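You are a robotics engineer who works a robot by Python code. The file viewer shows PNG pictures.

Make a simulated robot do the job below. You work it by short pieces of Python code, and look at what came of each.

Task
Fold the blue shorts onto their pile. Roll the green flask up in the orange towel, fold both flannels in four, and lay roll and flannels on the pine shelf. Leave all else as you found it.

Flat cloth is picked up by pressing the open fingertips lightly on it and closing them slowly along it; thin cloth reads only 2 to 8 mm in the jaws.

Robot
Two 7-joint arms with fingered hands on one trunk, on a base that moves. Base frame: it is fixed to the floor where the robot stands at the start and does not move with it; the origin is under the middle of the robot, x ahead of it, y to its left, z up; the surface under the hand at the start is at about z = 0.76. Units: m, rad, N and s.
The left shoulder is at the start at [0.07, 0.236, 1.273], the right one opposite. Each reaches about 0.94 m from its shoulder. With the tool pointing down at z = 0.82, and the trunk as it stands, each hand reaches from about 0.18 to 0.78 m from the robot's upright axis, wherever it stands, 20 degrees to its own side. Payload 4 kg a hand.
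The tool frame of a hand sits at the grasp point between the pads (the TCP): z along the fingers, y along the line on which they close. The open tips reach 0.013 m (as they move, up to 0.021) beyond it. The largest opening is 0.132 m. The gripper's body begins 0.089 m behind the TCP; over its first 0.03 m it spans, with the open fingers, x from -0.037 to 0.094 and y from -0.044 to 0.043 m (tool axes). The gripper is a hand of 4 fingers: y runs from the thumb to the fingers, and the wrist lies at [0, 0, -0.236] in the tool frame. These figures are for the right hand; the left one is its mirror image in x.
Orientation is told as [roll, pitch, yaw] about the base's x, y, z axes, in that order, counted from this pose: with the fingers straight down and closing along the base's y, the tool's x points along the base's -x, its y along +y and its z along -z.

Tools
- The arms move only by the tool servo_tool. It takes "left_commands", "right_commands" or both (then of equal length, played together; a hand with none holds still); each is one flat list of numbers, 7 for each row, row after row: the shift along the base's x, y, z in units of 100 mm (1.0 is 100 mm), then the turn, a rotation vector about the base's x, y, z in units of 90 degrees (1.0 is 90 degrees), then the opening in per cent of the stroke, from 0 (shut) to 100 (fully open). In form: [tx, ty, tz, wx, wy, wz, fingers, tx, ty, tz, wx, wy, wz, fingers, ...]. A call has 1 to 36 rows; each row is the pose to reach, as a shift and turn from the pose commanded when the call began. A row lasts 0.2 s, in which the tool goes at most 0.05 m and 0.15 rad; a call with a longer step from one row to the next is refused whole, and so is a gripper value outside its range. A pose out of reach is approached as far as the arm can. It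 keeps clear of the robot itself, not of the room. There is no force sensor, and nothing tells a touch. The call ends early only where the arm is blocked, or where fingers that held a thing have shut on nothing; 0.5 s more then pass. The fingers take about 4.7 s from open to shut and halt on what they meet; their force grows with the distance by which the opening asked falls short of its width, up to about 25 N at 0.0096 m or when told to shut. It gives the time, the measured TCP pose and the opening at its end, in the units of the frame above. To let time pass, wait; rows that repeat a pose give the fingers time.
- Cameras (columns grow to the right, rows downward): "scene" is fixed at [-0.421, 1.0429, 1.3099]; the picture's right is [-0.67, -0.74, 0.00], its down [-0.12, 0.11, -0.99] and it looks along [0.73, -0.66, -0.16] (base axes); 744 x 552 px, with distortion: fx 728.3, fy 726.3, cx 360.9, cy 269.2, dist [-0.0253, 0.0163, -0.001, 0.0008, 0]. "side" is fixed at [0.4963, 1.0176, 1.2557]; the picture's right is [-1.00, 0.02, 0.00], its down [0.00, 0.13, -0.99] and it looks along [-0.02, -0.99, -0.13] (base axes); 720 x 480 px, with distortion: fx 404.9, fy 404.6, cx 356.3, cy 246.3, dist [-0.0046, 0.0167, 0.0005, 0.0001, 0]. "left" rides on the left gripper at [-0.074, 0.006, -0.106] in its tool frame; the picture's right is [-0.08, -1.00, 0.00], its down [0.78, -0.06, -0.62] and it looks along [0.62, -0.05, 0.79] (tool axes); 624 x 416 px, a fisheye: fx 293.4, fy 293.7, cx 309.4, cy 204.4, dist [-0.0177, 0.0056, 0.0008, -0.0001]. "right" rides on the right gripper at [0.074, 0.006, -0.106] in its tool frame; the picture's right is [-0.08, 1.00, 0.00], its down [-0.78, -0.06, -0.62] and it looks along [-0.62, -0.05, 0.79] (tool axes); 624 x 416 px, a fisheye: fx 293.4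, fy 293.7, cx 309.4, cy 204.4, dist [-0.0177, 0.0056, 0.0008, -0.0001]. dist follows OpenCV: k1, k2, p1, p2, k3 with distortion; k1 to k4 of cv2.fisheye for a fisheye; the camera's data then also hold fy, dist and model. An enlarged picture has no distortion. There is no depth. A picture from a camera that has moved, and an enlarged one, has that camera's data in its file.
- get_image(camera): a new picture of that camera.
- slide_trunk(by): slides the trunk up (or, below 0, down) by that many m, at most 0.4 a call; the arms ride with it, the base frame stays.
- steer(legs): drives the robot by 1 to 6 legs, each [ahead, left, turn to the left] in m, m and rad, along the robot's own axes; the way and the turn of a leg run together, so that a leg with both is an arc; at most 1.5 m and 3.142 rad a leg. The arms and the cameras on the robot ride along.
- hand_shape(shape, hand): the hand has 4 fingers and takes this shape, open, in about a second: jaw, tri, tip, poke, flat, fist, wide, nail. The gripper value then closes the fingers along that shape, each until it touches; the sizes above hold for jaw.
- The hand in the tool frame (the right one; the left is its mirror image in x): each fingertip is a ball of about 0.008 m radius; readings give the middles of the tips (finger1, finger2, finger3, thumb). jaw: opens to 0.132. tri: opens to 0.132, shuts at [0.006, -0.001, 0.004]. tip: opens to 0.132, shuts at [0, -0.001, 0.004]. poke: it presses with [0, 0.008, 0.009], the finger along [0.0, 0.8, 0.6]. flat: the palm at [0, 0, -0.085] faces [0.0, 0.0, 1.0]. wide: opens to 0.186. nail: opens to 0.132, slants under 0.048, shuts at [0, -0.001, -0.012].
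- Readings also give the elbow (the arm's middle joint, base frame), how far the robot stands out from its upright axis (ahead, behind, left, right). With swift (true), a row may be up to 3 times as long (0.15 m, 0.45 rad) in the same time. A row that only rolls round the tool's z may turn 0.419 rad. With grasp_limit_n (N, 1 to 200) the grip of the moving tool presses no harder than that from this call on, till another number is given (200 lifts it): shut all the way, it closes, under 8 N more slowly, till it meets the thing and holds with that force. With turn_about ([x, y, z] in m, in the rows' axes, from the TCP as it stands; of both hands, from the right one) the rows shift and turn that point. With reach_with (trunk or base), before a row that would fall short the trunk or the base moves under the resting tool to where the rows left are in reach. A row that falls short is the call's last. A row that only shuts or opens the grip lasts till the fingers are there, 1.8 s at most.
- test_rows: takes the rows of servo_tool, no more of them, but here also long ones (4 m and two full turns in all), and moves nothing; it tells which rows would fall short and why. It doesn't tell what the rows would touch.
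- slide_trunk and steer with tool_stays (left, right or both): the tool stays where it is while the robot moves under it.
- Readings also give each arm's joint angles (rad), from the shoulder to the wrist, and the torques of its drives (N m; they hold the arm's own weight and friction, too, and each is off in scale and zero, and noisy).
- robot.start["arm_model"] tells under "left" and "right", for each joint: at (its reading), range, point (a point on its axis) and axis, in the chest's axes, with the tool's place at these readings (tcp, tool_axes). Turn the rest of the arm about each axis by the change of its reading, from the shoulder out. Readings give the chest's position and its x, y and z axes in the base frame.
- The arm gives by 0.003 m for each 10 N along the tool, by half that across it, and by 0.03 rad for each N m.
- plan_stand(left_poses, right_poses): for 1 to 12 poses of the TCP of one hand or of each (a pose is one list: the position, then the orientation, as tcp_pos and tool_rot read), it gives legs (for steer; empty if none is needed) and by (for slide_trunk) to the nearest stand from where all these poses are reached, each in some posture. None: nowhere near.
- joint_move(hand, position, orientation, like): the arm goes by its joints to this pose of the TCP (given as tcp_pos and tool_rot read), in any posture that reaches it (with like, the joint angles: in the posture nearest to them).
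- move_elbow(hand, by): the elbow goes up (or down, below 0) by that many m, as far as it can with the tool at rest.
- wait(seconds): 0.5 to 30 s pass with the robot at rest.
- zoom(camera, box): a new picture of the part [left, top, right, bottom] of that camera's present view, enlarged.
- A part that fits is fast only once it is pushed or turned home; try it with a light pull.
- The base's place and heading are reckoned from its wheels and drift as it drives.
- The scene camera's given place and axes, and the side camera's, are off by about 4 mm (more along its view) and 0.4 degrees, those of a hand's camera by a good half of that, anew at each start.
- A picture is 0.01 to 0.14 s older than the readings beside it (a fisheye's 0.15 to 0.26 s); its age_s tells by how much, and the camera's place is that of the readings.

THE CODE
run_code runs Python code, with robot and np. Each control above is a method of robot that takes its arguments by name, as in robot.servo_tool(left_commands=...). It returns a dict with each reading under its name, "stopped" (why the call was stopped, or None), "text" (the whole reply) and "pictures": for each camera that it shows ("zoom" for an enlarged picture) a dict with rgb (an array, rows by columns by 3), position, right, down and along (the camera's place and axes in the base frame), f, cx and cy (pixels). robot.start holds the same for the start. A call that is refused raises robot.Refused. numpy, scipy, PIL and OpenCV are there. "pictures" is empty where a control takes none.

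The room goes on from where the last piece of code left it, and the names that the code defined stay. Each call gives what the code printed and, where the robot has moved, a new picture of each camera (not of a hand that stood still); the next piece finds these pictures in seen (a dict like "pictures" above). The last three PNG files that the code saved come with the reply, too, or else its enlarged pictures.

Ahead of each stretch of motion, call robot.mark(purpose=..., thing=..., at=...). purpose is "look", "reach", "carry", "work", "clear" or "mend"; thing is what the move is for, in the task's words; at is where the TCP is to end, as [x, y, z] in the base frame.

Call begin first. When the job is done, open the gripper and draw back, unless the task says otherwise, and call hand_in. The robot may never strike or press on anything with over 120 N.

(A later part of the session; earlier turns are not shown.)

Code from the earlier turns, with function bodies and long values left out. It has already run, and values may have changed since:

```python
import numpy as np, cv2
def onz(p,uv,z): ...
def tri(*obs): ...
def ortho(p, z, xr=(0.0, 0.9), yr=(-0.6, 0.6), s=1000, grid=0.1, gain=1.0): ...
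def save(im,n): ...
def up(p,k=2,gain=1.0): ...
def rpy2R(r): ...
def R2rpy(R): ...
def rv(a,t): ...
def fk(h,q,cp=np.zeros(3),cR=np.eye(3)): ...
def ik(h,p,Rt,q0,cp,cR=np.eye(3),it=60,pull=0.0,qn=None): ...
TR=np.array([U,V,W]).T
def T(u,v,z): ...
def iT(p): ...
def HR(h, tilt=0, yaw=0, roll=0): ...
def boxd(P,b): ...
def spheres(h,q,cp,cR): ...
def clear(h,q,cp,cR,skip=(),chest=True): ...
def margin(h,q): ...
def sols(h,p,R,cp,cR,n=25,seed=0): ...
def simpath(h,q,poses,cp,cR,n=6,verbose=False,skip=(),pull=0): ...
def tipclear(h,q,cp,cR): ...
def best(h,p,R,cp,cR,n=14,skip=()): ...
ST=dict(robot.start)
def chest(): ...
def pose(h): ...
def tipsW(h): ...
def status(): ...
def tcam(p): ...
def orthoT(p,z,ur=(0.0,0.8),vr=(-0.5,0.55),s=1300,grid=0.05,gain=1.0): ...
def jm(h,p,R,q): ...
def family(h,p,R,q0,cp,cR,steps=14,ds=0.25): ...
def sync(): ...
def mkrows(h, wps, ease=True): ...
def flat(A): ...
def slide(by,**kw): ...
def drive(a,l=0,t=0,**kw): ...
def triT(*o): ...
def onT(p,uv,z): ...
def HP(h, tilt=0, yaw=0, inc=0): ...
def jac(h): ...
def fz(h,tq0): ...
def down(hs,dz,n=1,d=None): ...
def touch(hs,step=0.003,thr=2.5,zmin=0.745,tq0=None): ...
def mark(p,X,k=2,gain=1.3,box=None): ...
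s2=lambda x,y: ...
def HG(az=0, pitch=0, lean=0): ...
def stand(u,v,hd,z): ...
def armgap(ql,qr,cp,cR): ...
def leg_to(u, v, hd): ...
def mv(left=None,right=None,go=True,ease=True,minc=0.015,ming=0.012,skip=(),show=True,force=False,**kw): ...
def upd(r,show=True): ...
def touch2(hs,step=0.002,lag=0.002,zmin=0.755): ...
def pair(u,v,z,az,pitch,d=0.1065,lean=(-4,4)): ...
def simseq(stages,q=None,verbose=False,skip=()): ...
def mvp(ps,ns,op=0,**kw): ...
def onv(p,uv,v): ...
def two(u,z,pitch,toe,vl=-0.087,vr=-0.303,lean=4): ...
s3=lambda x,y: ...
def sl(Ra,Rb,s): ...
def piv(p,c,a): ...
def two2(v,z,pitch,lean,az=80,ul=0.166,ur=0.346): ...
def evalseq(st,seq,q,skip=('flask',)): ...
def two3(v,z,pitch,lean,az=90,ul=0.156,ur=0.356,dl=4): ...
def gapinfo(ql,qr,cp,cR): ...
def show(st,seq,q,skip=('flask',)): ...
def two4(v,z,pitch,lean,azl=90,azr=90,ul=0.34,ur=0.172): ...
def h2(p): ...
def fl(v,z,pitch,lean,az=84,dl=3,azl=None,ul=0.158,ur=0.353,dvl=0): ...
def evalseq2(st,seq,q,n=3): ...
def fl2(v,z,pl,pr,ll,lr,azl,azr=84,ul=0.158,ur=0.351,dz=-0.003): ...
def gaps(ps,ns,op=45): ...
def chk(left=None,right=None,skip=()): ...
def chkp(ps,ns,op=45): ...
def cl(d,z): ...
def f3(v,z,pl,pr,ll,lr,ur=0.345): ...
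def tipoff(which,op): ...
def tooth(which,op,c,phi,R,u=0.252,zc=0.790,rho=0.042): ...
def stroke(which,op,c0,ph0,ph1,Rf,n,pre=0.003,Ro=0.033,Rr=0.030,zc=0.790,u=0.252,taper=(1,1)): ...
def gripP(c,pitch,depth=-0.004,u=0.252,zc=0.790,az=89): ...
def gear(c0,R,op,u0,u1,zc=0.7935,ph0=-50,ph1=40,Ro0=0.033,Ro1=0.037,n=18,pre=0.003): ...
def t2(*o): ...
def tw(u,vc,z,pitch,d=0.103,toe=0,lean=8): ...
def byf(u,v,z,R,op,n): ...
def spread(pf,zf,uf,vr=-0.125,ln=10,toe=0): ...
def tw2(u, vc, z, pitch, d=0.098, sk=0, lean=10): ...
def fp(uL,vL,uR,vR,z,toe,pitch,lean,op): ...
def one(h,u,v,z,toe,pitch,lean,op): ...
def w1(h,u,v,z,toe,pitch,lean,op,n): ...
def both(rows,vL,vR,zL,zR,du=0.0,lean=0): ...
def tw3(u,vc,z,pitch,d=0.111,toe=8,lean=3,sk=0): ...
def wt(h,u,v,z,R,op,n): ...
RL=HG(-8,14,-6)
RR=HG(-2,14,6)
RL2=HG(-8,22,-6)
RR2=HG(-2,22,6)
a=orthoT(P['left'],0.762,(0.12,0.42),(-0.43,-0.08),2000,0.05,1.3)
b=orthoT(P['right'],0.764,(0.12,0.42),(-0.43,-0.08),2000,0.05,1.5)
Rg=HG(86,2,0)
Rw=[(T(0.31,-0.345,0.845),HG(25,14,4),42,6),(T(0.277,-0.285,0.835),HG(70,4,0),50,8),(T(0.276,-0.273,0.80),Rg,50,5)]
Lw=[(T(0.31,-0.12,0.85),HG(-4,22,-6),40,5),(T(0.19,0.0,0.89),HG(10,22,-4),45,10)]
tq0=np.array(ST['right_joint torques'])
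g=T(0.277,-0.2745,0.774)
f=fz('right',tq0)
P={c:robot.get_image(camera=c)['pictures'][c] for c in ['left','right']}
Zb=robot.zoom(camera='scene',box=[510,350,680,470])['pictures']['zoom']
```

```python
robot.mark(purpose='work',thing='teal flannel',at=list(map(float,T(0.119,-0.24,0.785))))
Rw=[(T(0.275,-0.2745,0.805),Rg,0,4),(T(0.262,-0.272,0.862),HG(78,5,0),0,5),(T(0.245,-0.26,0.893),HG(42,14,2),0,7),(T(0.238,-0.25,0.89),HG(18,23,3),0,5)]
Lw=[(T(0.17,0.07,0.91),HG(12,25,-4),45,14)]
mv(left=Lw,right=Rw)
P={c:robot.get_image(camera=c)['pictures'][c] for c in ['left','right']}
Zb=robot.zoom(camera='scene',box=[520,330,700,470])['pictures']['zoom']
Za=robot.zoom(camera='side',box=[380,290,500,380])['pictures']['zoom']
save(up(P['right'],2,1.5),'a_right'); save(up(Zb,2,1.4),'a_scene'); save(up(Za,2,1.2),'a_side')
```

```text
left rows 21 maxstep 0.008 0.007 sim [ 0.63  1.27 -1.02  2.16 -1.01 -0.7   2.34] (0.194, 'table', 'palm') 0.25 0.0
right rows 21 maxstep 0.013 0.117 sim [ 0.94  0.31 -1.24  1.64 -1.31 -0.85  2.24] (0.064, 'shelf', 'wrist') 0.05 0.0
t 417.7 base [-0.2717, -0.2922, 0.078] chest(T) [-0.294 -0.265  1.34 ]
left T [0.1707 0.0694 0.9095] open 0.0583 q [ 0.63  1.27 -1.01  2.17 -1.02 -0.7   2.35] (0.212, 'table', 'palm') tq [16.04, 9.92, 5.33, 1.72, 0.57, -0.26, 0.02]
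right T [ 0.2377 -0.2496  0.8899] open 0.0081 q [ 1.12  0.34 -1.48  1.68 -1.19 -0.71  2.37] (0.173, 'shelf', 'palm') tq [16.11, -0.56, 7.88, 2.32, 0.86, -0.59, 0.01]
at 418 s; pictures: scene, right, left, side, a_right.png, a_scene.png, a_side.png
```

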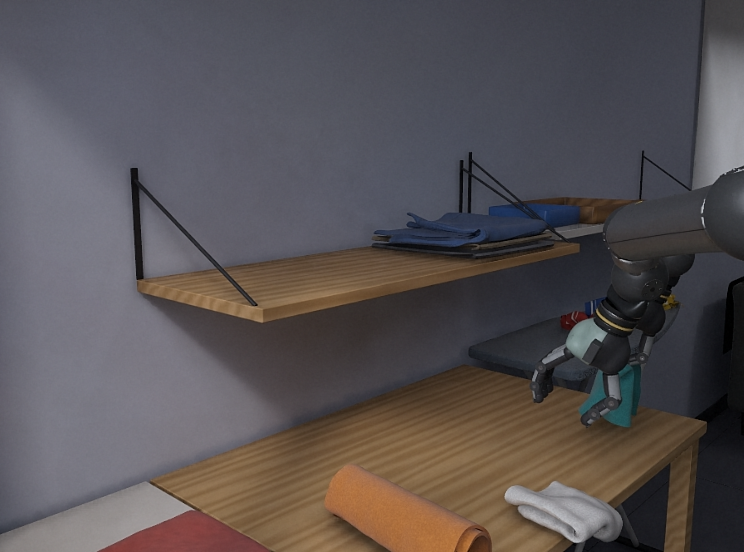

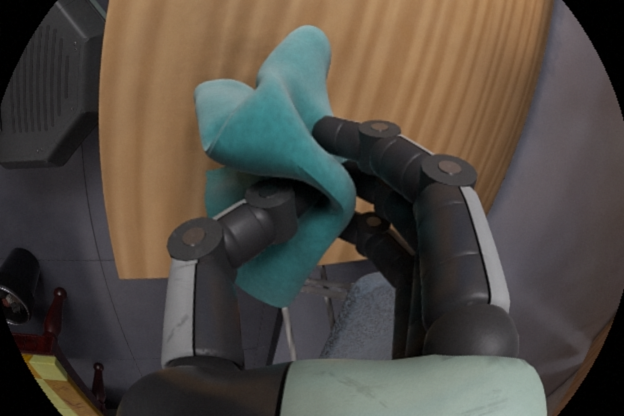

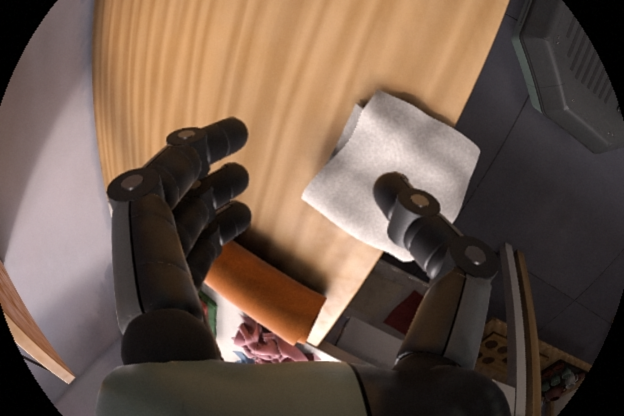

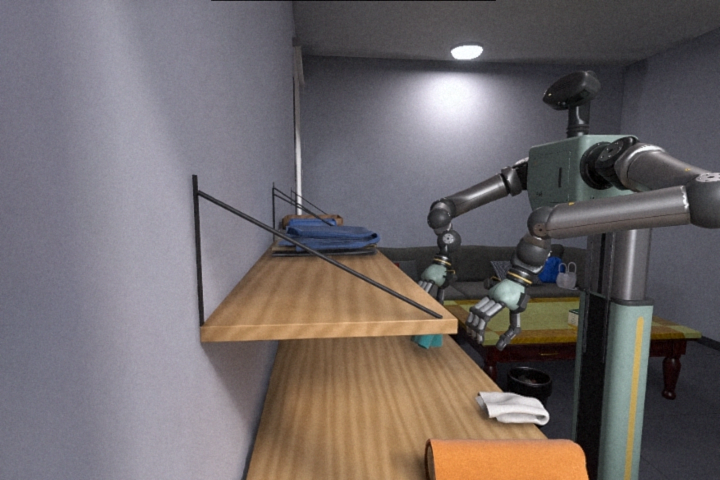

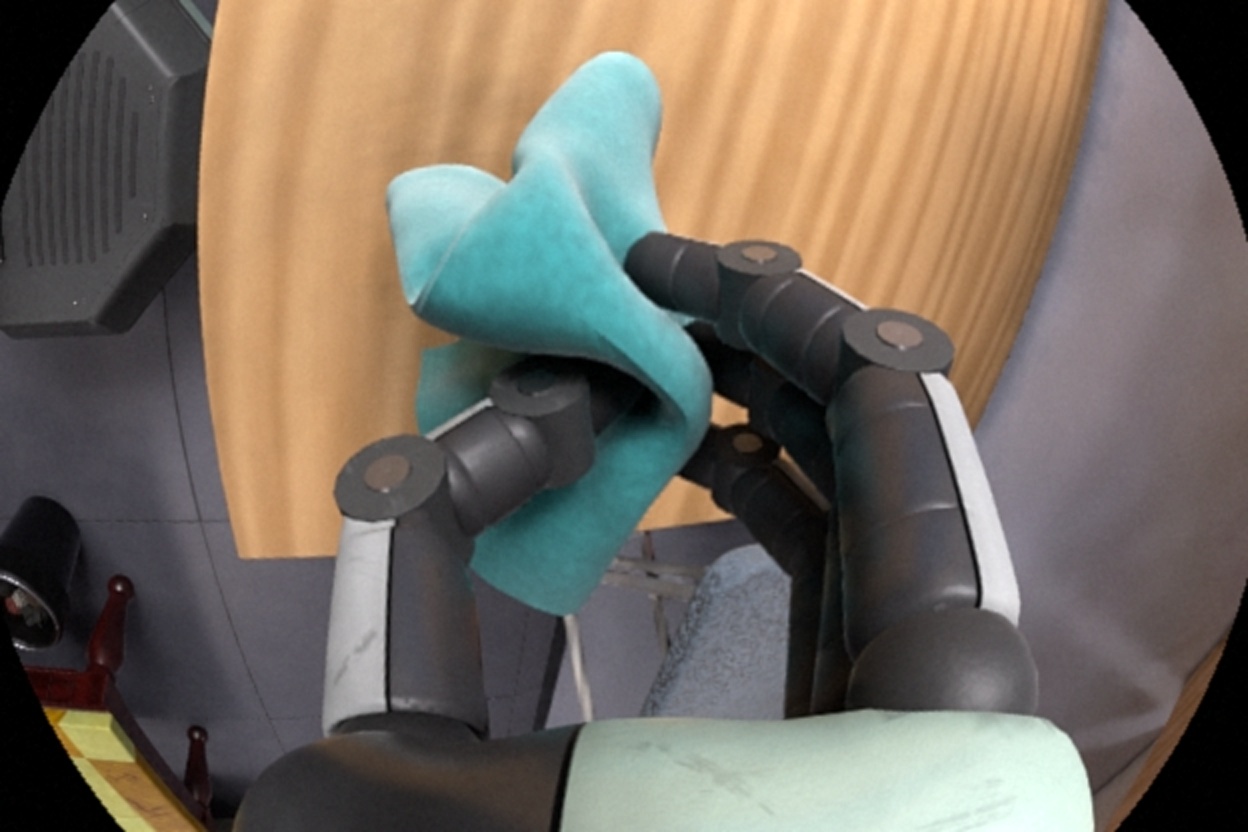

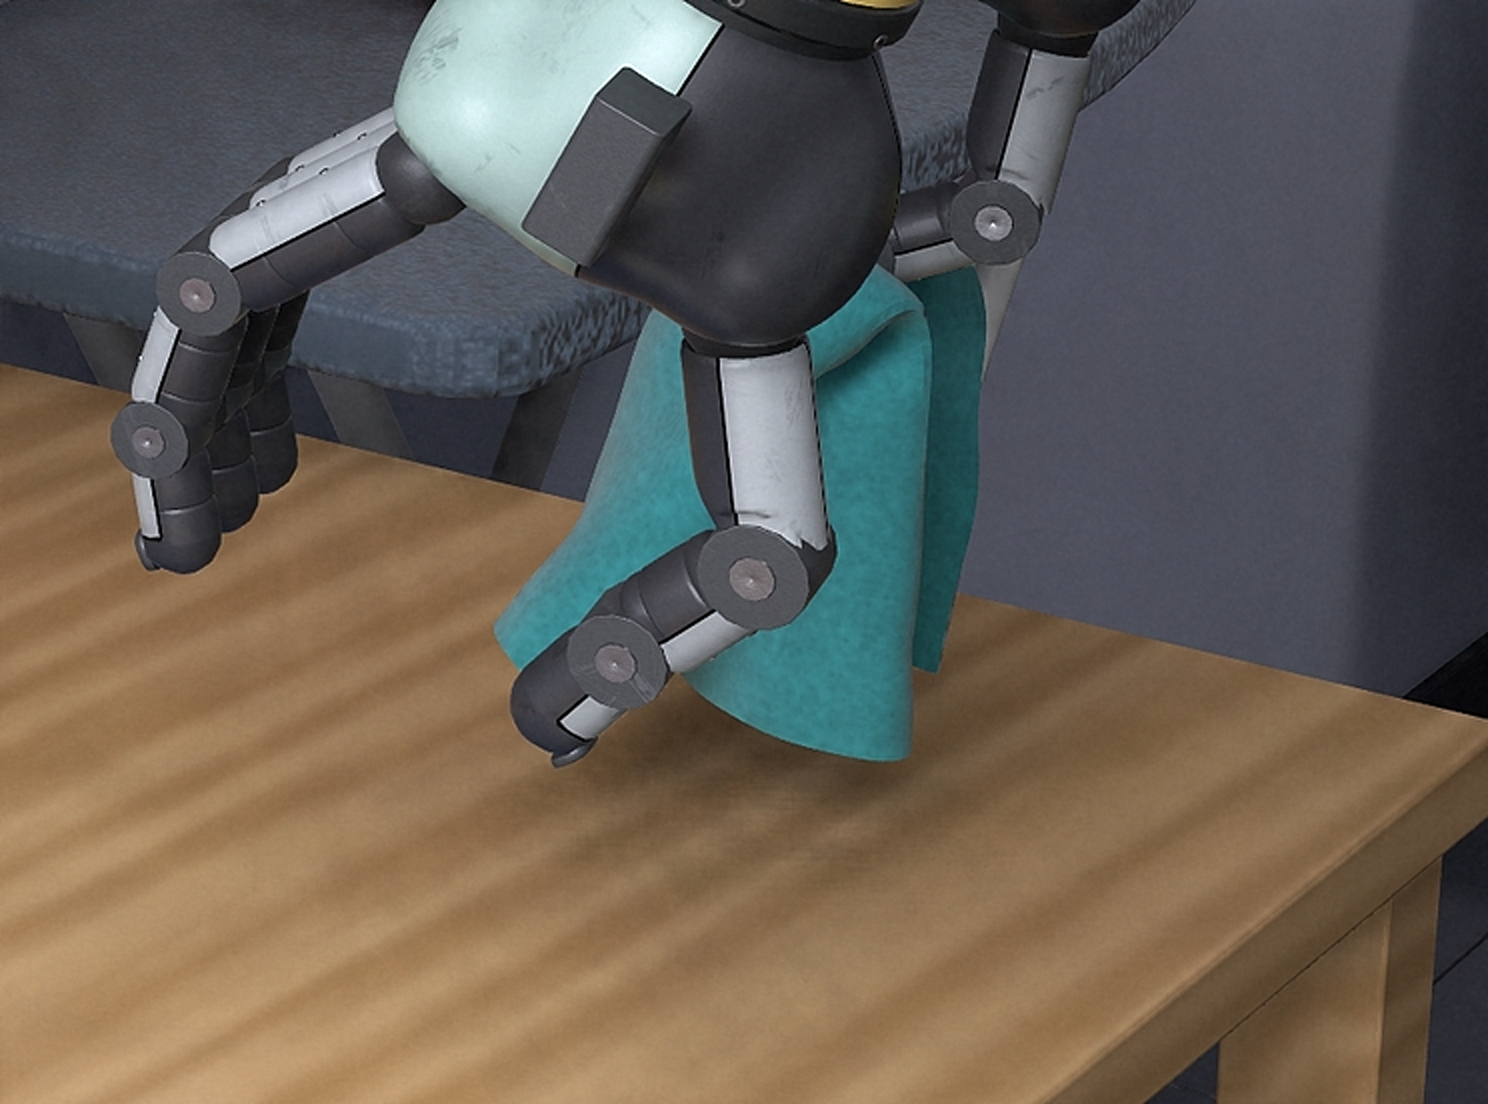

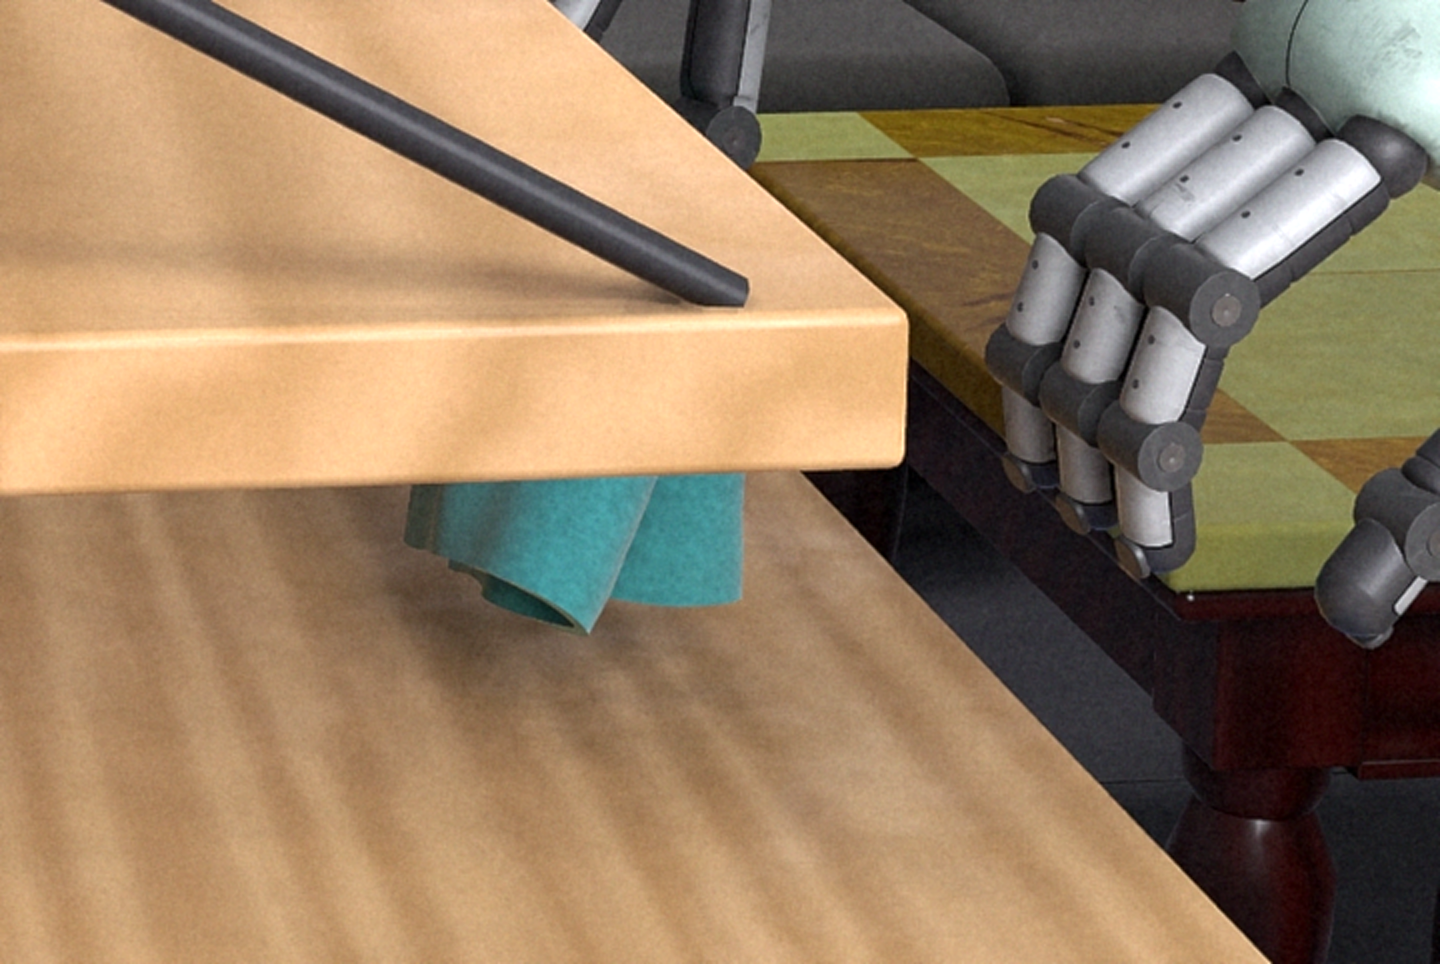

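```python
save(orthoT(P['left'],0.775,(0.03,0.42),(0.0,0.45),2400,0.05,1.0),'a_o')
Zc=robot.zoom(camera='left',box=[290,70,500,280])['pictures']['zoom']; save(up(Zc,2,1.0),'a_left')
qn={h:np.array(ST[h+'_joint angles']) for h in ['left','right']}
for st in [(-0.21,0.02,0,1.455),(-0.25,0.02,0,1.455)]:
    print(st)
    seq=[{'left':(T(0.10,0.15,0.90),HG(0,40,-8)),'right':(T(0.25,-0.1,1.05),HG(5,35,5))},
         {'left':(T(0.06,0.125,0.775),HG(0,50,-5)),'right':(T(0.30,-0.1,1.15),HG(0,40,5))},
         {'left':(T(0.112,0.125,0.77),HG(0,50,-5)),'right':(T(0.33,0.0,1.17),HG(0,40,5))},
         {'left':(T(0.2,0.25,0.95),HG(0,45,-5)),'right':(T(0.35,0.07,1.15),HG(0,38,8))},
         {'left':(T(0.33,0.29,1.15),HG(0,40,-5)),'right':(T(0.44,0.07,1.125),HG(0,32,8))},
         {'left':(T(0.54,0.29,1.12),HG(0,25,-5)),'right':(T(0.54,0.07,1.12),HG(0,25,8))}]
    show(st,seq,qn,skip=())
```

```text
(-0.21, 0.02, 0, 1.455)
 l [ 0.2   0.8  -1.74  2.09  1.1  -0.85  0.64] (0.155, 'chest', 'fore') e0.000 elb[-0.09  0.48  1.2 ] r [ 1.04  0.79 -1.5   2.26 -1.17 -1.04  2.63] (0.123, 'chest', 'wrist') e0.000 elb[ 0.09 -0.44  1.32] 
       (0.207, 'cam', 'cam', array([0.03, 0.09, 1.  ]), array([ 0.18, -0.04,  1.15]))
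 l [ 0.03  0.48 -1.78  1.43  1.22 -0.54  0.81] (0.119, 'table', 'palm') e0.000 elb[-0.14  0.39  1.13] r [ 1.33  0.72 -1.48  2.29 -1.47 -0.87  3.  ] (0.13, 'chest', 'wrist') e0.009 elb[ 0.13 -0.42  1.39] 
       (0.424, 'cam', 'palm', array([-0.03,  0.06,  0.85]), array([ 0.23, -0.12,  1.23]))
 l [ 0.11  0.48 -1.74  1.41  1.1  -0.58  0.88] (0.075, 'table', 'palm') e0.000 elb[-0.11  0.39  1.13] r [ 1.39  0.44 -1.48  2.04 -1.47 -0.82  3.  ] (0.148, 'shelf', 'palm') e0.026 elb[ 0.18 -0.34  1.4 ] 
       (0.376, 'upper', 'wrist', array([-0.13,  0.3 ,  1.36]), array([ 0.2 , -0.04,  1.34]))
 l [ 0.4   1.11 -1.63  2.16  0.69 -0.84  1.01] (0.113, 'table', 'palm') e0.000 elb[-0.07  0.55  1.29] r [ 1.36  0.22 -1.47  1.82 -1.47 -0.84  3.  ] (0.131, 'shelf', 'palm') e0.007 elb[ 0.2  -0.26  1.39] 
       (0.223, 'cam', 'palm', array([0.12, 0.18, 1.04]), array([0.29, 0.05, 1.23]))
 l [ 1.03  1.23 -1.16  2.26 -1.03 -0.69  2.28] (0.145, 'chest', 'wrist') e0.000 elb[-0.01  0.57  1.39] r [ 1.35  0.19 -1.44  1.43 -1.23 -0.68  2.59] (0.074, 'shelf', 'palm') e0.000 elb[ 0.2  -0.25  1.38] 
       (0.108, 'cam', 'cam', array([0.26, 0.22, 1.24]), array([0.38, 0.13, 1.23]))
 l [ 1.3   0.62 -1.21  1.1  -1.19 -0.36  1.85] (0.074, 'shelf', 'palm') e0.000 elb[0.15 0.43 1.39] r [ 1.44 -0.06 -1.45  0.7  -1.11 -0.35  2.17] (0.073, 'shelf', 'palm') e0.000 elb[ 0.2  -0.16  1.41] 
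       (0.046, 'cam', 'cam', array([0.5 , 0.22, 1.23]), array([0.49, 0.13, 1.23]))
(-0.25, 0.02, 0, 1.455)
 l [ 0.3   0.82 -1.72  2.07  0.93 -0.91  0.8 ] (0.157, 'chest', 'wrist') e0.000 elb[-0.11  0.49  1.21] r [ 1.06  0.79 -1.48  2.16 -1.08 -0.96  2.49] (0.163, 'chest', 'wrist') e0.000 elb[ 0.05 -0.44  1.33] 
       (0.207, 'cam', 'cam', array([0.03, 0.09, 1.  ]), array([ 0.18, -0.04,  1.15]))
 l [ 0.12  0.48 -1.79  1.43  1.15 -0.6   0.87] (0.119, 'table', 'palm') e0.000 elb[-0.15  0.39  1.14] r [ 1.27  0.69 -1.38  2.16 -1.47 -0.87  2.88] (0.167, 'shelf', 'palm') e0.000 elb[ 0.1  -0.41  1.37] 
       (0.422, 'cam', 'palm', array([-0.03,  0.06,  0.85]), array([ 0.23, -0.11,  1.23]))
 l [ 0.2   0.48 -1.74  1.4   1.01 -0.62  0.95] (0.075, 'table', 'palm') e0.000 elb[-0.12  0.39  1.14] r [ 1.44  0.38 -1.51  1.92 -1.47 -0.8   3.  ] (0.161, 'shelf', 'palm') e0.005 elb[ 0.15 -0.32  1.41] 
       (0.378, 'upper', 'wrist', array([-0.16,  0.3 ,  1.37]), array([ 0.18, -0.02,  1.35]))
 l [ 0.48  1.1  -1.58  2.1   0.48 -0.86  1.17] (0.113, 'table', 'palm') e0.000 elb[-0.1   0.55  1.29] r [ 1.41  0.22 -1.51  1.71 -1.35 -0.79  2.88] (0.135, 'shelf', 'palm') e0.000 elb[ 0.16 -0.26  1.4 ] 
       (0.221, 'cam', 'palm', array([0.12, 0.18, 1.04]), array([0.28, 0.05, 1.24]))
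 l [ 1.03  1.15 -1.12  2.13 -1.04 -0.66  2.21] (0.15, 'shelf', 'palm') e0.000 elb[-0.03  0.56  1.38] r [ 1.41  0.15 -1.51  1.27 -1.13 -0.58  2.49] (0.074, 'shelf', 'palm') e0.000 elb[ 0.16 -0.24  1.4 ] 
       (0.108, 'cam', 'cam', array([0.26, 0.22, 1.24]), array([0.38, 0.13, 1.23]))
 l [ 1.35  0.48 -1.21  0.79 -1.15 -0.32  1.69] (0.074, 'shelf', 'palm') e0.000 elb[0.13 0.39 1.4 ] r [ 1.53 -0.35 -2.27  0.24 -0.86  0.43  2.47] (0.073, 'shelf', 'palm') e0.000 elb[ 0.13 -0.07  1.42] 
       (0.046, 'cam', 'cam', array([0.5 , 0.22, 1.23]), array([0.49, 0.13, 1.23]))
at 419 s; pictures: a_o.png, a_left.png
```

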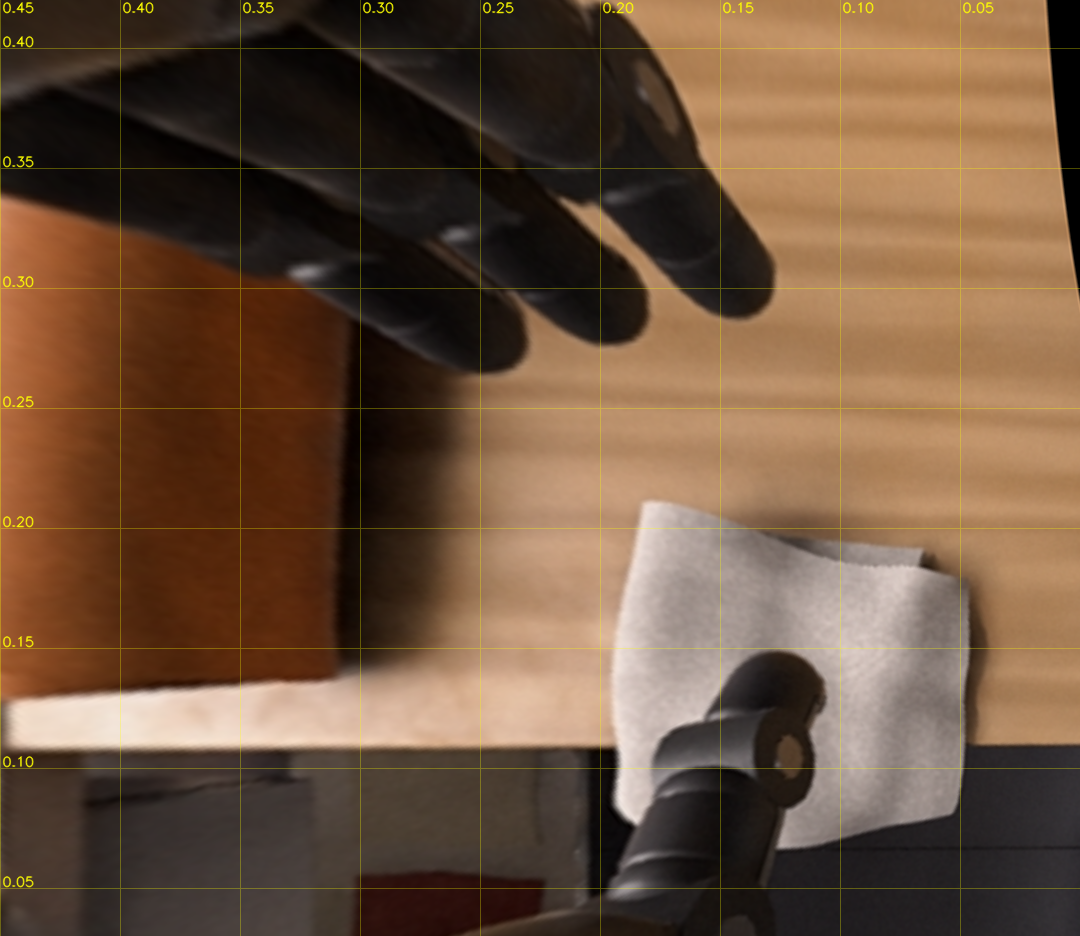

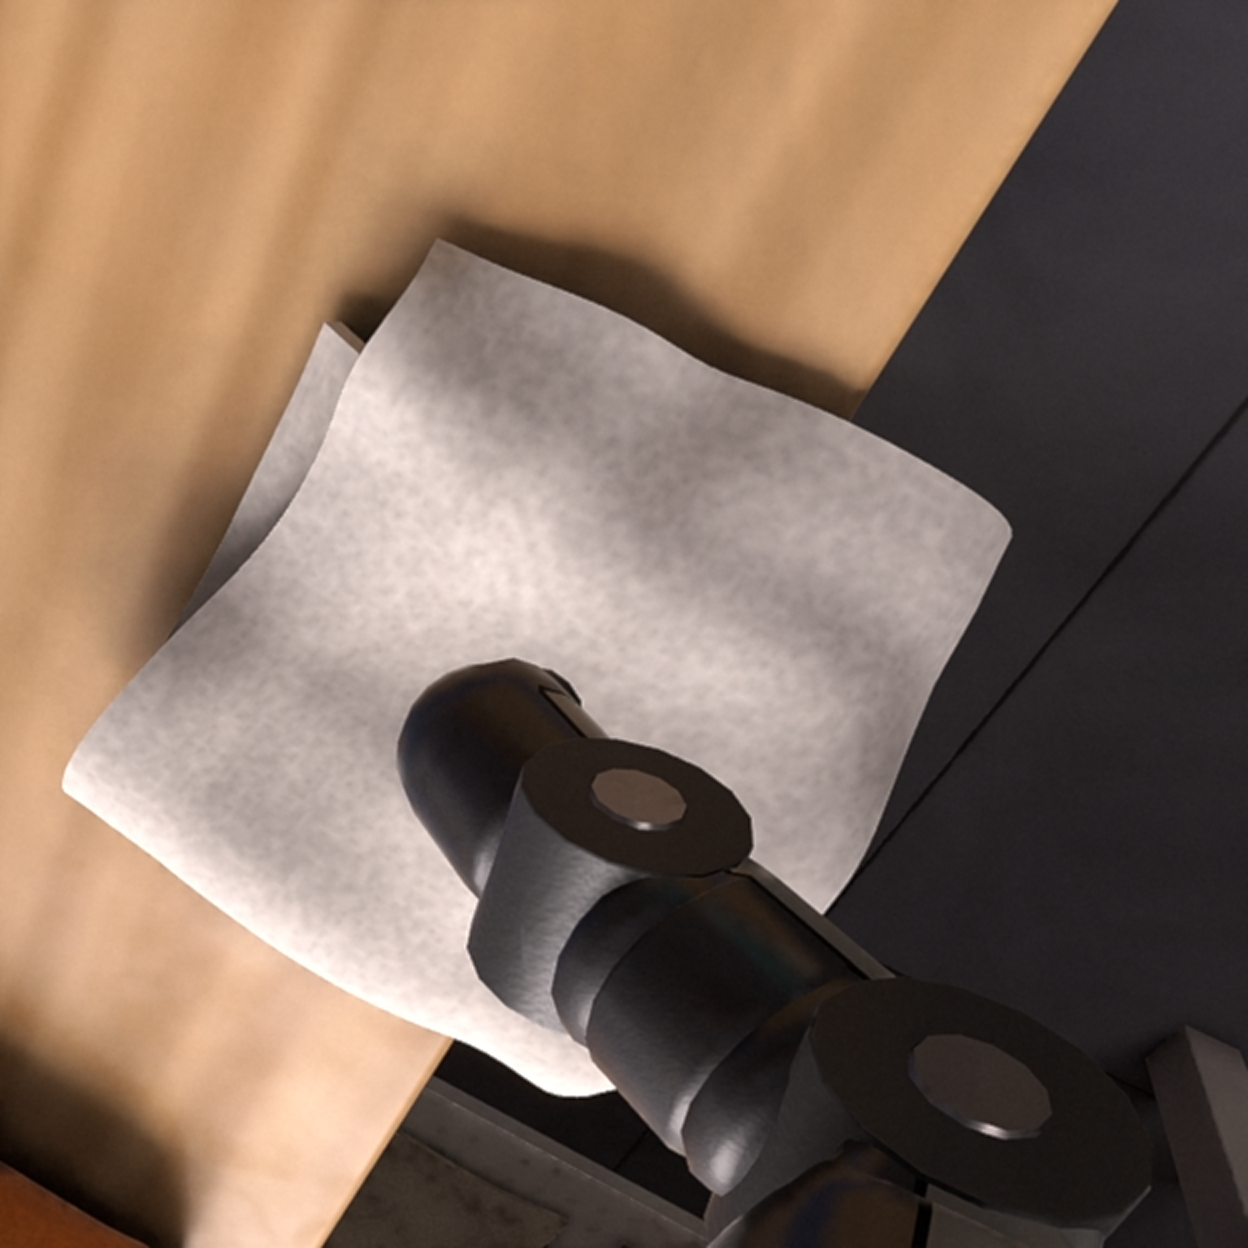

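```python
def RZ(pitch,yaw,roll,lean=0): return HG(yaw,pitch,lean)@rv([0,0,1],-np.radians(roll))
print((TR.T@RZ(50,0,180)).round(2)); print((TR.T@HG(180,-50,0)).round(2))
def show1(h,st,seq,q,n=4):
    cp,cR=stand(*st) if st else chest()
    for k,p in enumerate(seq):
        o=simpath(h,q,[p],cp,cR,n=n); q=o[0][-1]
        print('  ',h[0],iT(p[0]).round(3),q.round(2),o[1],'m',o[2],'e %.3f'%float(o[3]),'elb',iT(fk(h,q,cp,cR)[2][3]).round(2))
    return q
qr=np.array(ST['right_joint angles'])
qr=show1('right',None,[(T(0.23,-0.25,0.95),RZ(28,10,50)),(T(0.225,-0.26,1.02),RZ(38,8,110)),(T(0.22,-0.26,1.09),RZ(48,5,172))],qr)
for st in [(-0.21,0.03,0,1.455),(-0.24,0.03,0,1.455)]:
    print(st)
    show1('right',st,[(T(0.30,0.04,1.21),RZ(48,5,175)),(T(0.49,0.085,1.215),RZ(50,0,180)),(T(0.44,0.085,1.135),RZ(55,0,180)),(T(0.405,0.085,1.115),RZ(58,0,180)),(T(0.46,0.085,1.13),RZ(55,0,180)),(T(0.25,0.09,1.05),RZ(50,0,180)),(T(0.05,0.12,0.79),RZ(52,0,180)),(T(0.11,0.12,0.77),RZ(55,0,180)),(T(0.25,0.2,1.05),RZ(50,0,180)),(T(0.49,0.255,1.215),RZ(50,0,180)),(T(0.405,0.255,1.115),RZ(58,0,180))],qr)
```

```text
[[-0.   -0.64  0.77]
 [-1.    0.    0.  ]
 [-0.   -0.77 -0.64]]
[[-0.   -0.64  0.77]
 [-1.    0.   -0.  ]
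 [ 0.   -0.77 -0.64]]
   r [ 0.23 -0.25  0.95] [ 1.32  0.25 -1.61  1.8  -1.4  -0.74  2.01] (0.172, 'shelf', 'palm') m 0.06 e 0.000 elb [ 0.11 -0.56  1.25]
   r [ 0.225 -0.26   1.02 ] [ 1.58  0.22 -1.76  2.02 -1.46 -0.74  1.33] (0.167, 'chest', 'wrist') m 0.0 e 0.000 elb [ 0.12 -0.55  1.34]
   r [ 0.22 -0.26  1.09] [ 1.92  0.05 -1.95  2.17 -1.47 -0.66  0.67] (0.109, 'chest', 'wrist') m 0.0 e 0.000 elb [ 0.1  -0.49  1.45]
(-0.21, 0.03, 0, 1.455)
   r [0.3  0.04 1.21] [ 1.95  0.03 -1.95  2.17 -1.47 -0.63  0.65] (0.102, 'chest', 'wrist') m 0.0 e 0.000 elb [ 0.19 -0.19  1.57]
   r [0.49  0.085 1.215] [ 1.84 -0.02 -2.    1.45 -1.09 -0.55 -0.11] (0.141, 'shelf', 'palm') m 0.09 e 0.000 elb [ 0.2  -0.17  1.53]
   r [0.44  0.085 1.135] [ 1.7  -0.08 -2.1   1.56 -1.12 -0.82  0.1 ] (0.065, 'shelf', 'palm') m 0.32 e 0.000 elb [ 0.2  -0.15  1.49]
   r [0.405 0.085 1.115] [ 1.64 -0.12 -2.12  1.62 -1.25 -0.95  0.29] (0.065, 'shelf', 'palm') m 0.21 e 0.000 elb [ 0.2  -0.14  1.46]
   r [0.46  0.085 1.13 ] [ 1.7  -0.08 -2.13  1.5  -1.03 -0.79  0.03] (0.053, 'shelf', 'palm') m 0.28 e 0.000 elb [ 0.2  -0.15  1.48]
   r [0.25 0.09 1.05] [ 1.64 -0.4  -2.28  1.85 -1.47 -0.77  0.9 ] (0.058, 'chest', 'wrist') m 0.0 e 0.009 elb [ 0.17 -0.05  1.46]
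   r [0.05 0.12 0.79] [ 0.54 -0.4  -2.45  1.01 -1.12 -1.51  0.34] (0.058, 'chest', 'upper') m 0.0 e 0.036 elb [-0.   -0.05  1.17]
   r [0.11 0.12 0.77] [ 0.61 -0.4  -2.56  0.93 -0.76 -1.4   0.06] (0.058, 'chest', 'upper') m 0.0 e 0.000 elb [ 0.02 -0.05  1.18]
   r [0.25 0.2  1.05] [ 0.64 -0.22 -1.27  1.46 -1.47 -1.86 -0.41] (0.077, 'chest', 'upper') m 0.0 e 0.000 elb [ 0.06 -0.1   1.19]
   r [0.49  0.255 1.215] [ 1.36 -0.4  -1.28  0.77 -0.93 -1.13 -0.98] (0.101, 'chest', 'upper') m 0.0 e 0.000 elb [ 0.16 -0.04  1.4 ]
   r [0.405 0.255 1.115] [ 1.17 -0.32 -1.59  1.1  -0.82 -1.34 -0.74] (0.07, 'shelf', 'palm') m 0.04 e 0.000 elb [ 0.15 -0.07  1.33]
(-0.24, 0.03, 0, 1.455)
   r [0.3  0.04 1.21] [ 1.92  0.09 -1.95  2.09 -1.4  -0.66  0.48] (0.116, 'chest', 'wrist') m 0.02 e 0.000 elb [ 0.16 -0.21  1.56]
   r [0.49  0.085 1.215] [ 1.81 -0.03 -2.    1.33 -1.03 -0.52 -0.22] (0.141, 'shelf', 'palm') m 0.17 e 0.000 elb [ 0.17 -0.17  1.52]
   r [0.44  0.085 1.135] [ 1.69 -0.06 -2.1   1.47 -1.02 -0.79 -0.04] (0.065, 'shelf', 'palm') m 0.34 e 0.000 elb [ 0.17 -0.16  1.48]
   r [0.405 0.085 1.115] [ 1.63 -0.09 -2.11  1.55 -1.12 -0.94  0.11] (0.065, 'shelf', 'palm') m 0.32 e 0.000 elb [ 0.17 -0.15  1.46]
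   r [0.46  0.085 1.13 ] [ 1.68 -0.07 -2.13  1.4  -0.94 -0.76 -0.1 ] (0.053, 'shelf', 'palm') m 0.32 e 0.000 elb [ 0.17 -0.16  1.48]
   r [0.25 0.09 1.05] [ 1.63 -0.37 -2.28  1.78 -1.43 -0.79  0.8 ] (0.066, 'shelf', 'palm') m 0.01 e 0.000 elb [ 0.14 -0.06  1.46]
   r [0.05 0.12 0.79] [ 0.61 -0.4  -2.47  1.02 -1.07 -1.45  0.3 ] (0.058, 'chest', 'upper') m 0.0 e 0.024 elb [-0.01 -0.05  1.18]
   r [0.11 0.12 0.77] [ 0.65 -0.4  -2.57  0.92 -0.71 -1.34  0.02] (0.059, 'chest', 'upper') m 0.0 e 0.000 elb [-0.   -0.06  1.19]
   r [0.25 0.2  1.05] [ 0.78 -0.22 -1.35  1.39 -1.47 -1.71 -0.32] (0.082, 'chest', 'upper') m 0.0 e 0.000 elb [ 0.07 -0.1   1.22]
   r [0.49  0.255 1.215] [ 1.25 -0.4  -1.13  0.74 -0.53 -1.21 -1.48] (0.109, 'shelf', 'palm') m 0.0 e 0.000 elb [ 0.13 -0.04  1.37]
   r [0.405 0.255 1.115] [ 1.1  -0.27 -1.55  1.08 -0.37 -1.34 -1.23] (0.07, 'shelf', 'palm') m 0.05 e 0.000 elb [ 0.12 -0.08  1.31]
at 419 s; pictures: none, as the robot has not moved
```

```python
ql=np.array(ST['left_joint angles'])
ql=show1('left',None,[(T(0.165,0.04,0.89),HG(-35,14,-3)),(T(0.165,0.015,0.86),HG(-80,3,0))],ql)
for st in [(-0.21,0.02,0,1.455)]:
    print(st)
    show1('left',st,[(T(0.26,0.335,0.90),HG(-96,0,0)),(T(0.26,0.335,0.785),HG(-96,0,0)),(T(0.22,0.32,0.90),HG(-110,0,0)),(T(0.25,0.27,1.05),RZ(20,0,-150)),(T(0.33,0.24,1.19),RZ(35,0,-180)),(T(0.5,0.23,1.2),RZ(30,0,-180)),(T(0.64,0.225,1.17),RZ(26,0,-180)),(T(0.615,0.225,1.125),RZ(25,0,-180)),(T(0.58,0.225,1.21),RZ(27,0,-180)),(T(0.3,0.22,1.17),RZ(40,0,-180)),(T(0.05,0.13,0.80),RZ(52,0,-180)),(T(0.11,0.12,0.77),RZ(55,0,-180)),(T(0.25,0.22,1.05),RZ(50,0,-180)),(T(0.49,0.27,1.215),RZ(50,0,-180)),(T(0.405,0.27,1.115),RZ(58,0,-180))],ql)
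```

```text
l [0.165 0.04  0.89 ] [ 0.75  1.17 -1.04  1.94 -1.19 -0.31  1.54] (0.199, 'table', 'palm') m 0.27 e 0.000 elb [-0.1   0.28  1.23]
   l [0.165 0.015 0.86 ] [ 0.9   0.93 -1.19  1.77 -1.43 -0.38  0.91] (0.172, 'table', 'palm') m 0.04 e 0.000 elb [-0.04  0.23  1.21]
(-0.21, 0.02, 0, 1.455)
   l [0.26  0.335 0.9  ] [ 0.85  0.88 -1.28  1.53 -1.25 -0.42  0.42] (0.098, 'shelf', 'palm') m 0.08 e 0.000 elb [0.05 0.5  1.3 ]
   l [0.26  0.335 0.785] [ 0.74  0.71 -1.36  1.18 -0.97 -0.4   0.17] (0.086, 'shelf', 'wrist') m 0.29 e 0.000 elb [0.05 0.46 1.25]
   l [0.22 0.32 0.9 ] [ 0.83  0.93 -1.33  1.69 -1.23 -0.46  0.28] (0.095, 'shelf', 'wrist') m 0.23 e 0.000 elb [0.03 0.51 1.3 ]
   l [0.25 0.27 1.05] [ 1.03  1.02 -1.3   2.19 -1.38 -0.65 -0.01] (0.14, 'shelf', 'palm') m 0.08 e 0.000 elb [0.04 0.53 1.36]
   l [0.33 0.24 1.19] [ 1.5   0.94 -1.47  2.25 -1.46 -0.59 -0.31] (0.15, 'shelf', 'palm') m 0.0 e 0.000 elb [0.09 0.52 1.44]
   l [0.5  0.23 1.2 ] [ 1.54  0.65 -1.45  1.49 -1.3  -0.41 -0.82] (0.147, 'shelf', 'palm') m 0.06 e 0.000 elb [0.15 0.44 1.45]
   l [0.64  0.225 1.17 ] [ 1.61 -0.02 -2.34  0.25 -0.88  0.54 -0.94] (0.085, 'wall', 'palm') m 0.21 e 0.000 elb [0.21 0.23 1.45]
   l [0.615 0.225 1.125] [ 1.5  -0.03 -1.57  0.03 -1.07 -0.03 -1.52] (0.08, 'shelf', 'palm') m 0.0 e 0.002 elb [0.2  0.21 1.43]
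   l [0.58  0.225 1.21 ] [ 1.66 -0.01 -1.36  0.03 -1.29 -0.22 -1.59] (0.101, 'shelf', 'palm') m 0.0 e 0.037 elb [0.2  0.22 1.49]
   l [0.3  0.22 1.17] [ 1.57 -0.14 -1.62  0.03 -1.47 -0.09 -1.35] (0.108, 'shelf', 'palm') m 0.0 e 0.282 elb [0.2  0.17 1.45]
   l [0.05 0.13 0.8 ] [ 0.   -0.4  -2.57  0.03  0.22 -1.3  -0.82] (-0.033, 'table', 'palm') m 0.0 e 0.236 elb [-0.17  0.1   1.14]
   l [0.11 0.12 0.77] [ 0.13 -0.4  -2.57  0.03 -0.01 -1.18 -0.63] (0.033, 'table', 'palm') m 0.0 e 0.142 elb [-0.13  0.1   1.14]
   l [0.25 0.22 1.05] [ 1.68  0.33 -2.57  2.32 -1.18 -1.34  0.54] (-0.015, 'table', 'palm') m 0.0 e 0.255 elb [0.19 0.35 1.47]
   l [0.49  0.27  1.215] [ 2.07  0.75 -2.36  1.89 -0.59 -0.54 -0.6 ] (0.11, 'shelf', 'palm') m 0.0 e 0.000 elb [0.11 0.47 1.56]
   l [0.405 0.27  1.115] [ 1.83  0.85 -2.57  2.09  0.05 -0.99 -1.03] (0.07, 'shelf', 'palm') m 0.0 e 0.000 elb [0.1  0.5  1.49]
at 419 s; pictures: none, as the robot has not moved
```

```python
ql=np.array(ST['left_joint angles'])
ql=show1('left',None,[(T(0.15,0.04,0.90),RZ(30,0,-50)),(T(0.11,0.0,0.89),RZ(38,0,-115)),(T(0.08,-0.03,0.87),RZ(45,0,-160))],ql)
for st in [(-0.25,0.02,0,1.455)]:
    print(st)
    q2=show1('left',st,[(T(0.06,0.16,0.86),RZ(50,0,-180)),(T(0.04,0.12,0.79),RZ(55,0,-180)),(T(0.105,0.12,0.77),RZ(55,0,-180)),(T(0.25,0.24,1.05),RZ(50,0,-180)),(T(0.32,0.3,1.2),RZ(50,0,-180)),(T(0.49,0.33,1.215),RZ(50,0,-180)),(T(0.405,0.33,1.115),RZ(58,0,-180)),(T(0.25,0.33,1.05),RZ(30,0,-140)),(T(0.17,0.335,0.9),HG(-96,0,0))],ql)
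for st in [(-0.16,0.02,0,1.455),(-0.14,0.02,0,1.455)]:
    print(st)
    show1('left',st,[(T(0.26,0.335,0.90),HG(-96,0,0)),(T(0.26,0.335,0.785),HG(-96,0,0)),(T(0.22,0.32,0.90),HG(-110,0,0)),(T(0.26,0.28,1.05),RZ(20,0,-150)),(T(0.345,0.25,1.18),RZ(35,0,-180)),(T(0.5,0.22,1.2),RZ(32,0,-180)),(T(0.645,0.21,1.17),RZ(28,0,-180)),(T(0.622,0.21,1.125),RZ(25,0,-180)),(T(0.58,0.21,1.21),RZ(30,0,-180)),(T(0.33,0.25,1.17),RZ(45,0,-180))],q2)
```

```text
l [0.15 0.04 0.9 ] [ 0.59  1.3  -1.13  2.25 -0.76 -0.83  1.19] (0.182, 'chest', 'wrist') m 0.26 e 0.000 elb [-0.15  0.3   1.25]
   l [ 0.11 -0.    0.89] [ 0.45  1.31 -1.42  2.36  0.14 -1.05 -0.59] (0.123, 'chest', 'wrist') m 0.15 e 0.000 elb [-0.17  0.3   1.23]
   l [ 0.08 -0.03  0.87] [ 0.32  1.07 -1.7   2.31  1.16 -0.93 -2.21] (0.109, 'chest', 'wrist') m 0.15 e 0.000 elb [-0.17  0.26  1.15]
(-0.25, 0.02, 0, 1.455)
   l [0.06 0.16 0.86] [ 0.13  0.6  -1.8   1.79  1.42 -0.71 -2.62] (0.128, 'chest', 'wrist') m 0.05 e 0.000 elb [-0.15  0.43  1.15]
   l [0.04 0.12 0.79] [ 0.05  0.38 -1.81  1.35  1.38 -0.58 -2.41] (0.145, 'table', 'palm') m 0.05 e 0.000 elb [-0.17  0.35  1.12]
   l [0.105 0.12  0.77 ] [ 0.14  0.36 -1.75  1.25  1.19 -0.61 -2.28] (0.08, 'table', 'palm') m 0.13 e 0.000 elb [-0.14  0.35  1.12]
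   l [0.25 0.24 1.05] [ 0.56  1.09 -1.44  2.26  0.44 -1.12 -2.04] (0.118, 'table', 'palm') m 0.25 e 0.000 elb [-0.08  0.55  1.3 ]
   l [0.32 0.3  1.2 ] [ 0.83  1.16 -0.84  2.29 -1.13 -0.88 -0.88] (0.148, 'chest', 'wrist') m 0.2 e 0.000 elb [-0.05  0.56  1.36]
   l [0.49  0.33  1.215] [ 1.    0.89 -0.85  1.66 -0.95 -0.73 -1.37] (0.077, 'rodL', 'cam') m 0.37 e 0.000 elb [0.03 0.51 1.35]
   l [0.405 0.33  1.115] [ 0.63  1.11 -1.02  1.95 -0.17 -0.79 -1.68] (0.061, 'rodL', 'cam') m 0.57 e 0.000 elb [-0.06  0.55  1.32]
   l [0.25 0.33 1.05] [ 0.52  1.16 -0.79  2.14 -1.1  -0.76 -0.32] (0.093, 'shelf', 'palm') m 0.37 e 0.000 elb [-0.08  0.56  1.33]
   l [0.17  0.335 0.9  ] [ 0.5   0.89 -0.85  1.68 -1.4  -0.61  0.4 ] (0.17, 'shelf', 'palm') m 0.06 e 0.000 elb [-0.05  0.51  1.26]
(-0.16, 0.02, 0, 1.455)
   l [0.26  0.335 0.9  ] [ 0.5   0.89 -0.85  1.68 -1.4  -0.61  0.4 ] (0.098, 'shelf', 'palm') m 0.06 e 0.000 elb [0.04 0.51 1.26]
   l [0.26  0.335 0.785] [ 0.42  0.75 -0.94  1.35 -1.05 -0.63  0.05] (0.084, 'shelf', 'wrist') m 0.15 e 0.000 elb [0.04 0.47 1.22]
   l [0.22 0.32 0.9 ] [ 0.44  0.93 -0.89  1.82 -1.38 -0.63  0.26] (0.093, 'shelf', 'wrist') m 0.08 e 0.000 elb [0.02 0.52 1.26]
   l [0.26 0.28 1.05] [ 0.82  1.07 -1.1   2.31 -1.47 -0.7   0.03] (0.136, 'shelf', 'palm') m 0.0 e 0.000 elb [0.06 0.55 1.34]
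   l [0.345 0.25  1.18 ] [ 1.49  1.   -1.5   2.37 -1.47 -0.62 -0.25] (0.139, 'shelf', 'palm') m 0.0 e 0.000 elb [0.12 0.53 1.44]
   l [0.5  0.22 1.2 ] [ 1.54  0.73 -1.46  1.74 -1.34 -0.48 -0.63] (0.141, 'shelf', 'palm') m 0.03 e 0.000 elb [0.19 0.46 1.45]
   l [0.645 0.21  1.17 ] [ 1.55  0.33 -1.53  0.85 -1.14 -0.26 -1.13] (0.084, 'wall', 'palm') m 0.18 e 0.000 elb [0.25 0.34 1.45]
   l [0.622 0.21  1.125] [ 1.48  0.36 -1.54  0.9  -1.13 -0.28 -1.1 ] (0.08, 'shelf', 'palm') m 0.33 e 0.000 elb [0.24 0.35 1.43]
   l [0.58 0.21 1.21] [ 1.57  0.54 -1.46  1.32 -1.28 -0.39 -0.87] (0.1, 'shelf', 'palm') m 0.18 e 0.000 elb [0.22 0.41 1.46]
   l [0.33 0.25 1.17] [ 1.39  1.04 -1.54  2.49 -1.42 -0.93 -0.2 ] (0.13, 'chest', 'wrist') m 0.03 e 0.000 elb [0.11 0.54 1.42]
(-0.14, 0.02, 0, 1.455)
   l [0.26  0.335 0.9  ] [ 0.45  0.92 -0.85  1.75 -1.39 -0.62  0.43] (0.083, 'shelf', 'palm') m 0.06 e 0.000 elb [0.05 0.52 1.26]
   l [0.26  0.335 0.785] [ 0.38  0.79 -0.94  1.42 -1.03 -0.64  0.07] (0.083, 'shelf', 'wrist') m 0.16 e 0.000 elb [0.04 0.48 1.22]
   l [0.22 0.32 0.9 ] [ 0.4   0.97 -0.89  1.89 -1.36 -0.65  0.28] (0.092, 'shelf', 'wrist') m 0.1 e 0.000 elb [0.03 0.53 1.26]
   l [0.26 0.28 1.05] [ 0.82  1.1  -1.14  2.37 -1.46 -0.72  0.07] (0.136, 'shelf', 'palm') m 0.0 e 0.000 elb [0.07 0.55 1.34]
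   l [0.345 0.25  1.18 ] [ 1.59  1.01 -1.61  2.44 -1.45 -0.62 -0.17] (0.139, 'shelf', 'palm') m 0.0 e 0.000 elb [0.14 0.53 1.46]
   l [0.5  0.22 1.2 ] [ 1.61  0.76 -1.56  1.83 -1.32 -0.45 -0.55] (0.141, 'shelf', 'palm') m 0.05 e 0.000 elb [0.2  0.47 1.47]
   l [0.645 0.21  1.17 ] [ 1.58  0.4  -1.61  1.01 -1.14 -0.25 -1.  ] (0.084, 'wall', 'palm') m 0.2 e 0.000 elb [0.26 0.36 1.46]
   l [0.622 0.21  1.125] [ 1.52  0.42 -1.62  1.06 -1.12 -0.26 -0.98] (0.08, 'shelf', 'palm') m 0.33 e 0.000 elb [0.26 0.37 1.44]
   l [0.58 0.21 1.21] [ 1.62  0.58 -1.55  1.44 -1.27 -0.35 -0.77] (0.1, 'shelf', 'palm') m 0.2 e 0.000 elb [0.23 0.42 1.47]
   l [0.33 0.25 1.17] [ 1.38  1.03 -1.54  2.51 -1.47 -0.94 -0.15] (0.121, 'chest', 'wrist') m 0.0 e 0.010 elb [0.13 0.54 1.42]
at 419 s; pictures: none, as the robot has not moved
```

```python
robot.mark(purpose='carry',thing='teal flannel',at=list(map(float,T(0.41,0.085,1.12))))
Rw=[(T(0.232,-0.25,0.94),RZ(28,10,55),0,6),(T(0.225,-0.26,1.0),RZ(37,8,115),0,9),(T(0.22,-0.265,1.055),RZ(46,4,172),0,10)]
Lw=[(T(0.15,0.05,0.90),RZ(30,0,-35),45,8),(T(0.11,0.01,0.885),RZ(38,0,-95),45,9),(T(0.075,-0.02,0.865),RZ(45,0,-145),45,8)]
r=mv(left=Lw,right=Rw,show=False)
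if r and not r['stopped']:
    r=slide(0.115); print(r['stopped'])
    r=drive(*leg_to(-0.25,0.02,0)); print(r['stopped'])
P={c:robot.get_image(camera=c)['pictures'][c] for c in ['left','right']}
Za=robot.zoom(camera='side',box=[390,190,570,330])['pictures']['zoom']
save(up(Za,2,1.1),'a_side')
```

```text
left rows 25 maxstep 0.008 0.147 sim [ 0.24  1.11 -1.62  2.31  1.09 -0.9  -1.91] (0.118, 'chest', 'wrist') 0.17 0.0
right rows 25 maxstep 0.011 0.186 sim [ 1.83  0.06 -1.97  2.12 -1.47 -0.71  0.64] (0.121, 'chest', 'wrist') 0.0 0.0
Traceback (most recent call last):
  File "code206", line 5, in <module>
    r=mv(left=Lw,right=Rw,show=False)
  File "code55", line 21, in mv
    r=robot.servo_tool(**args,**kw); upd(r,show)
Refused: row 3 steps farther than a row can; nothing moved
at 419 s; pictures: scene, side
```

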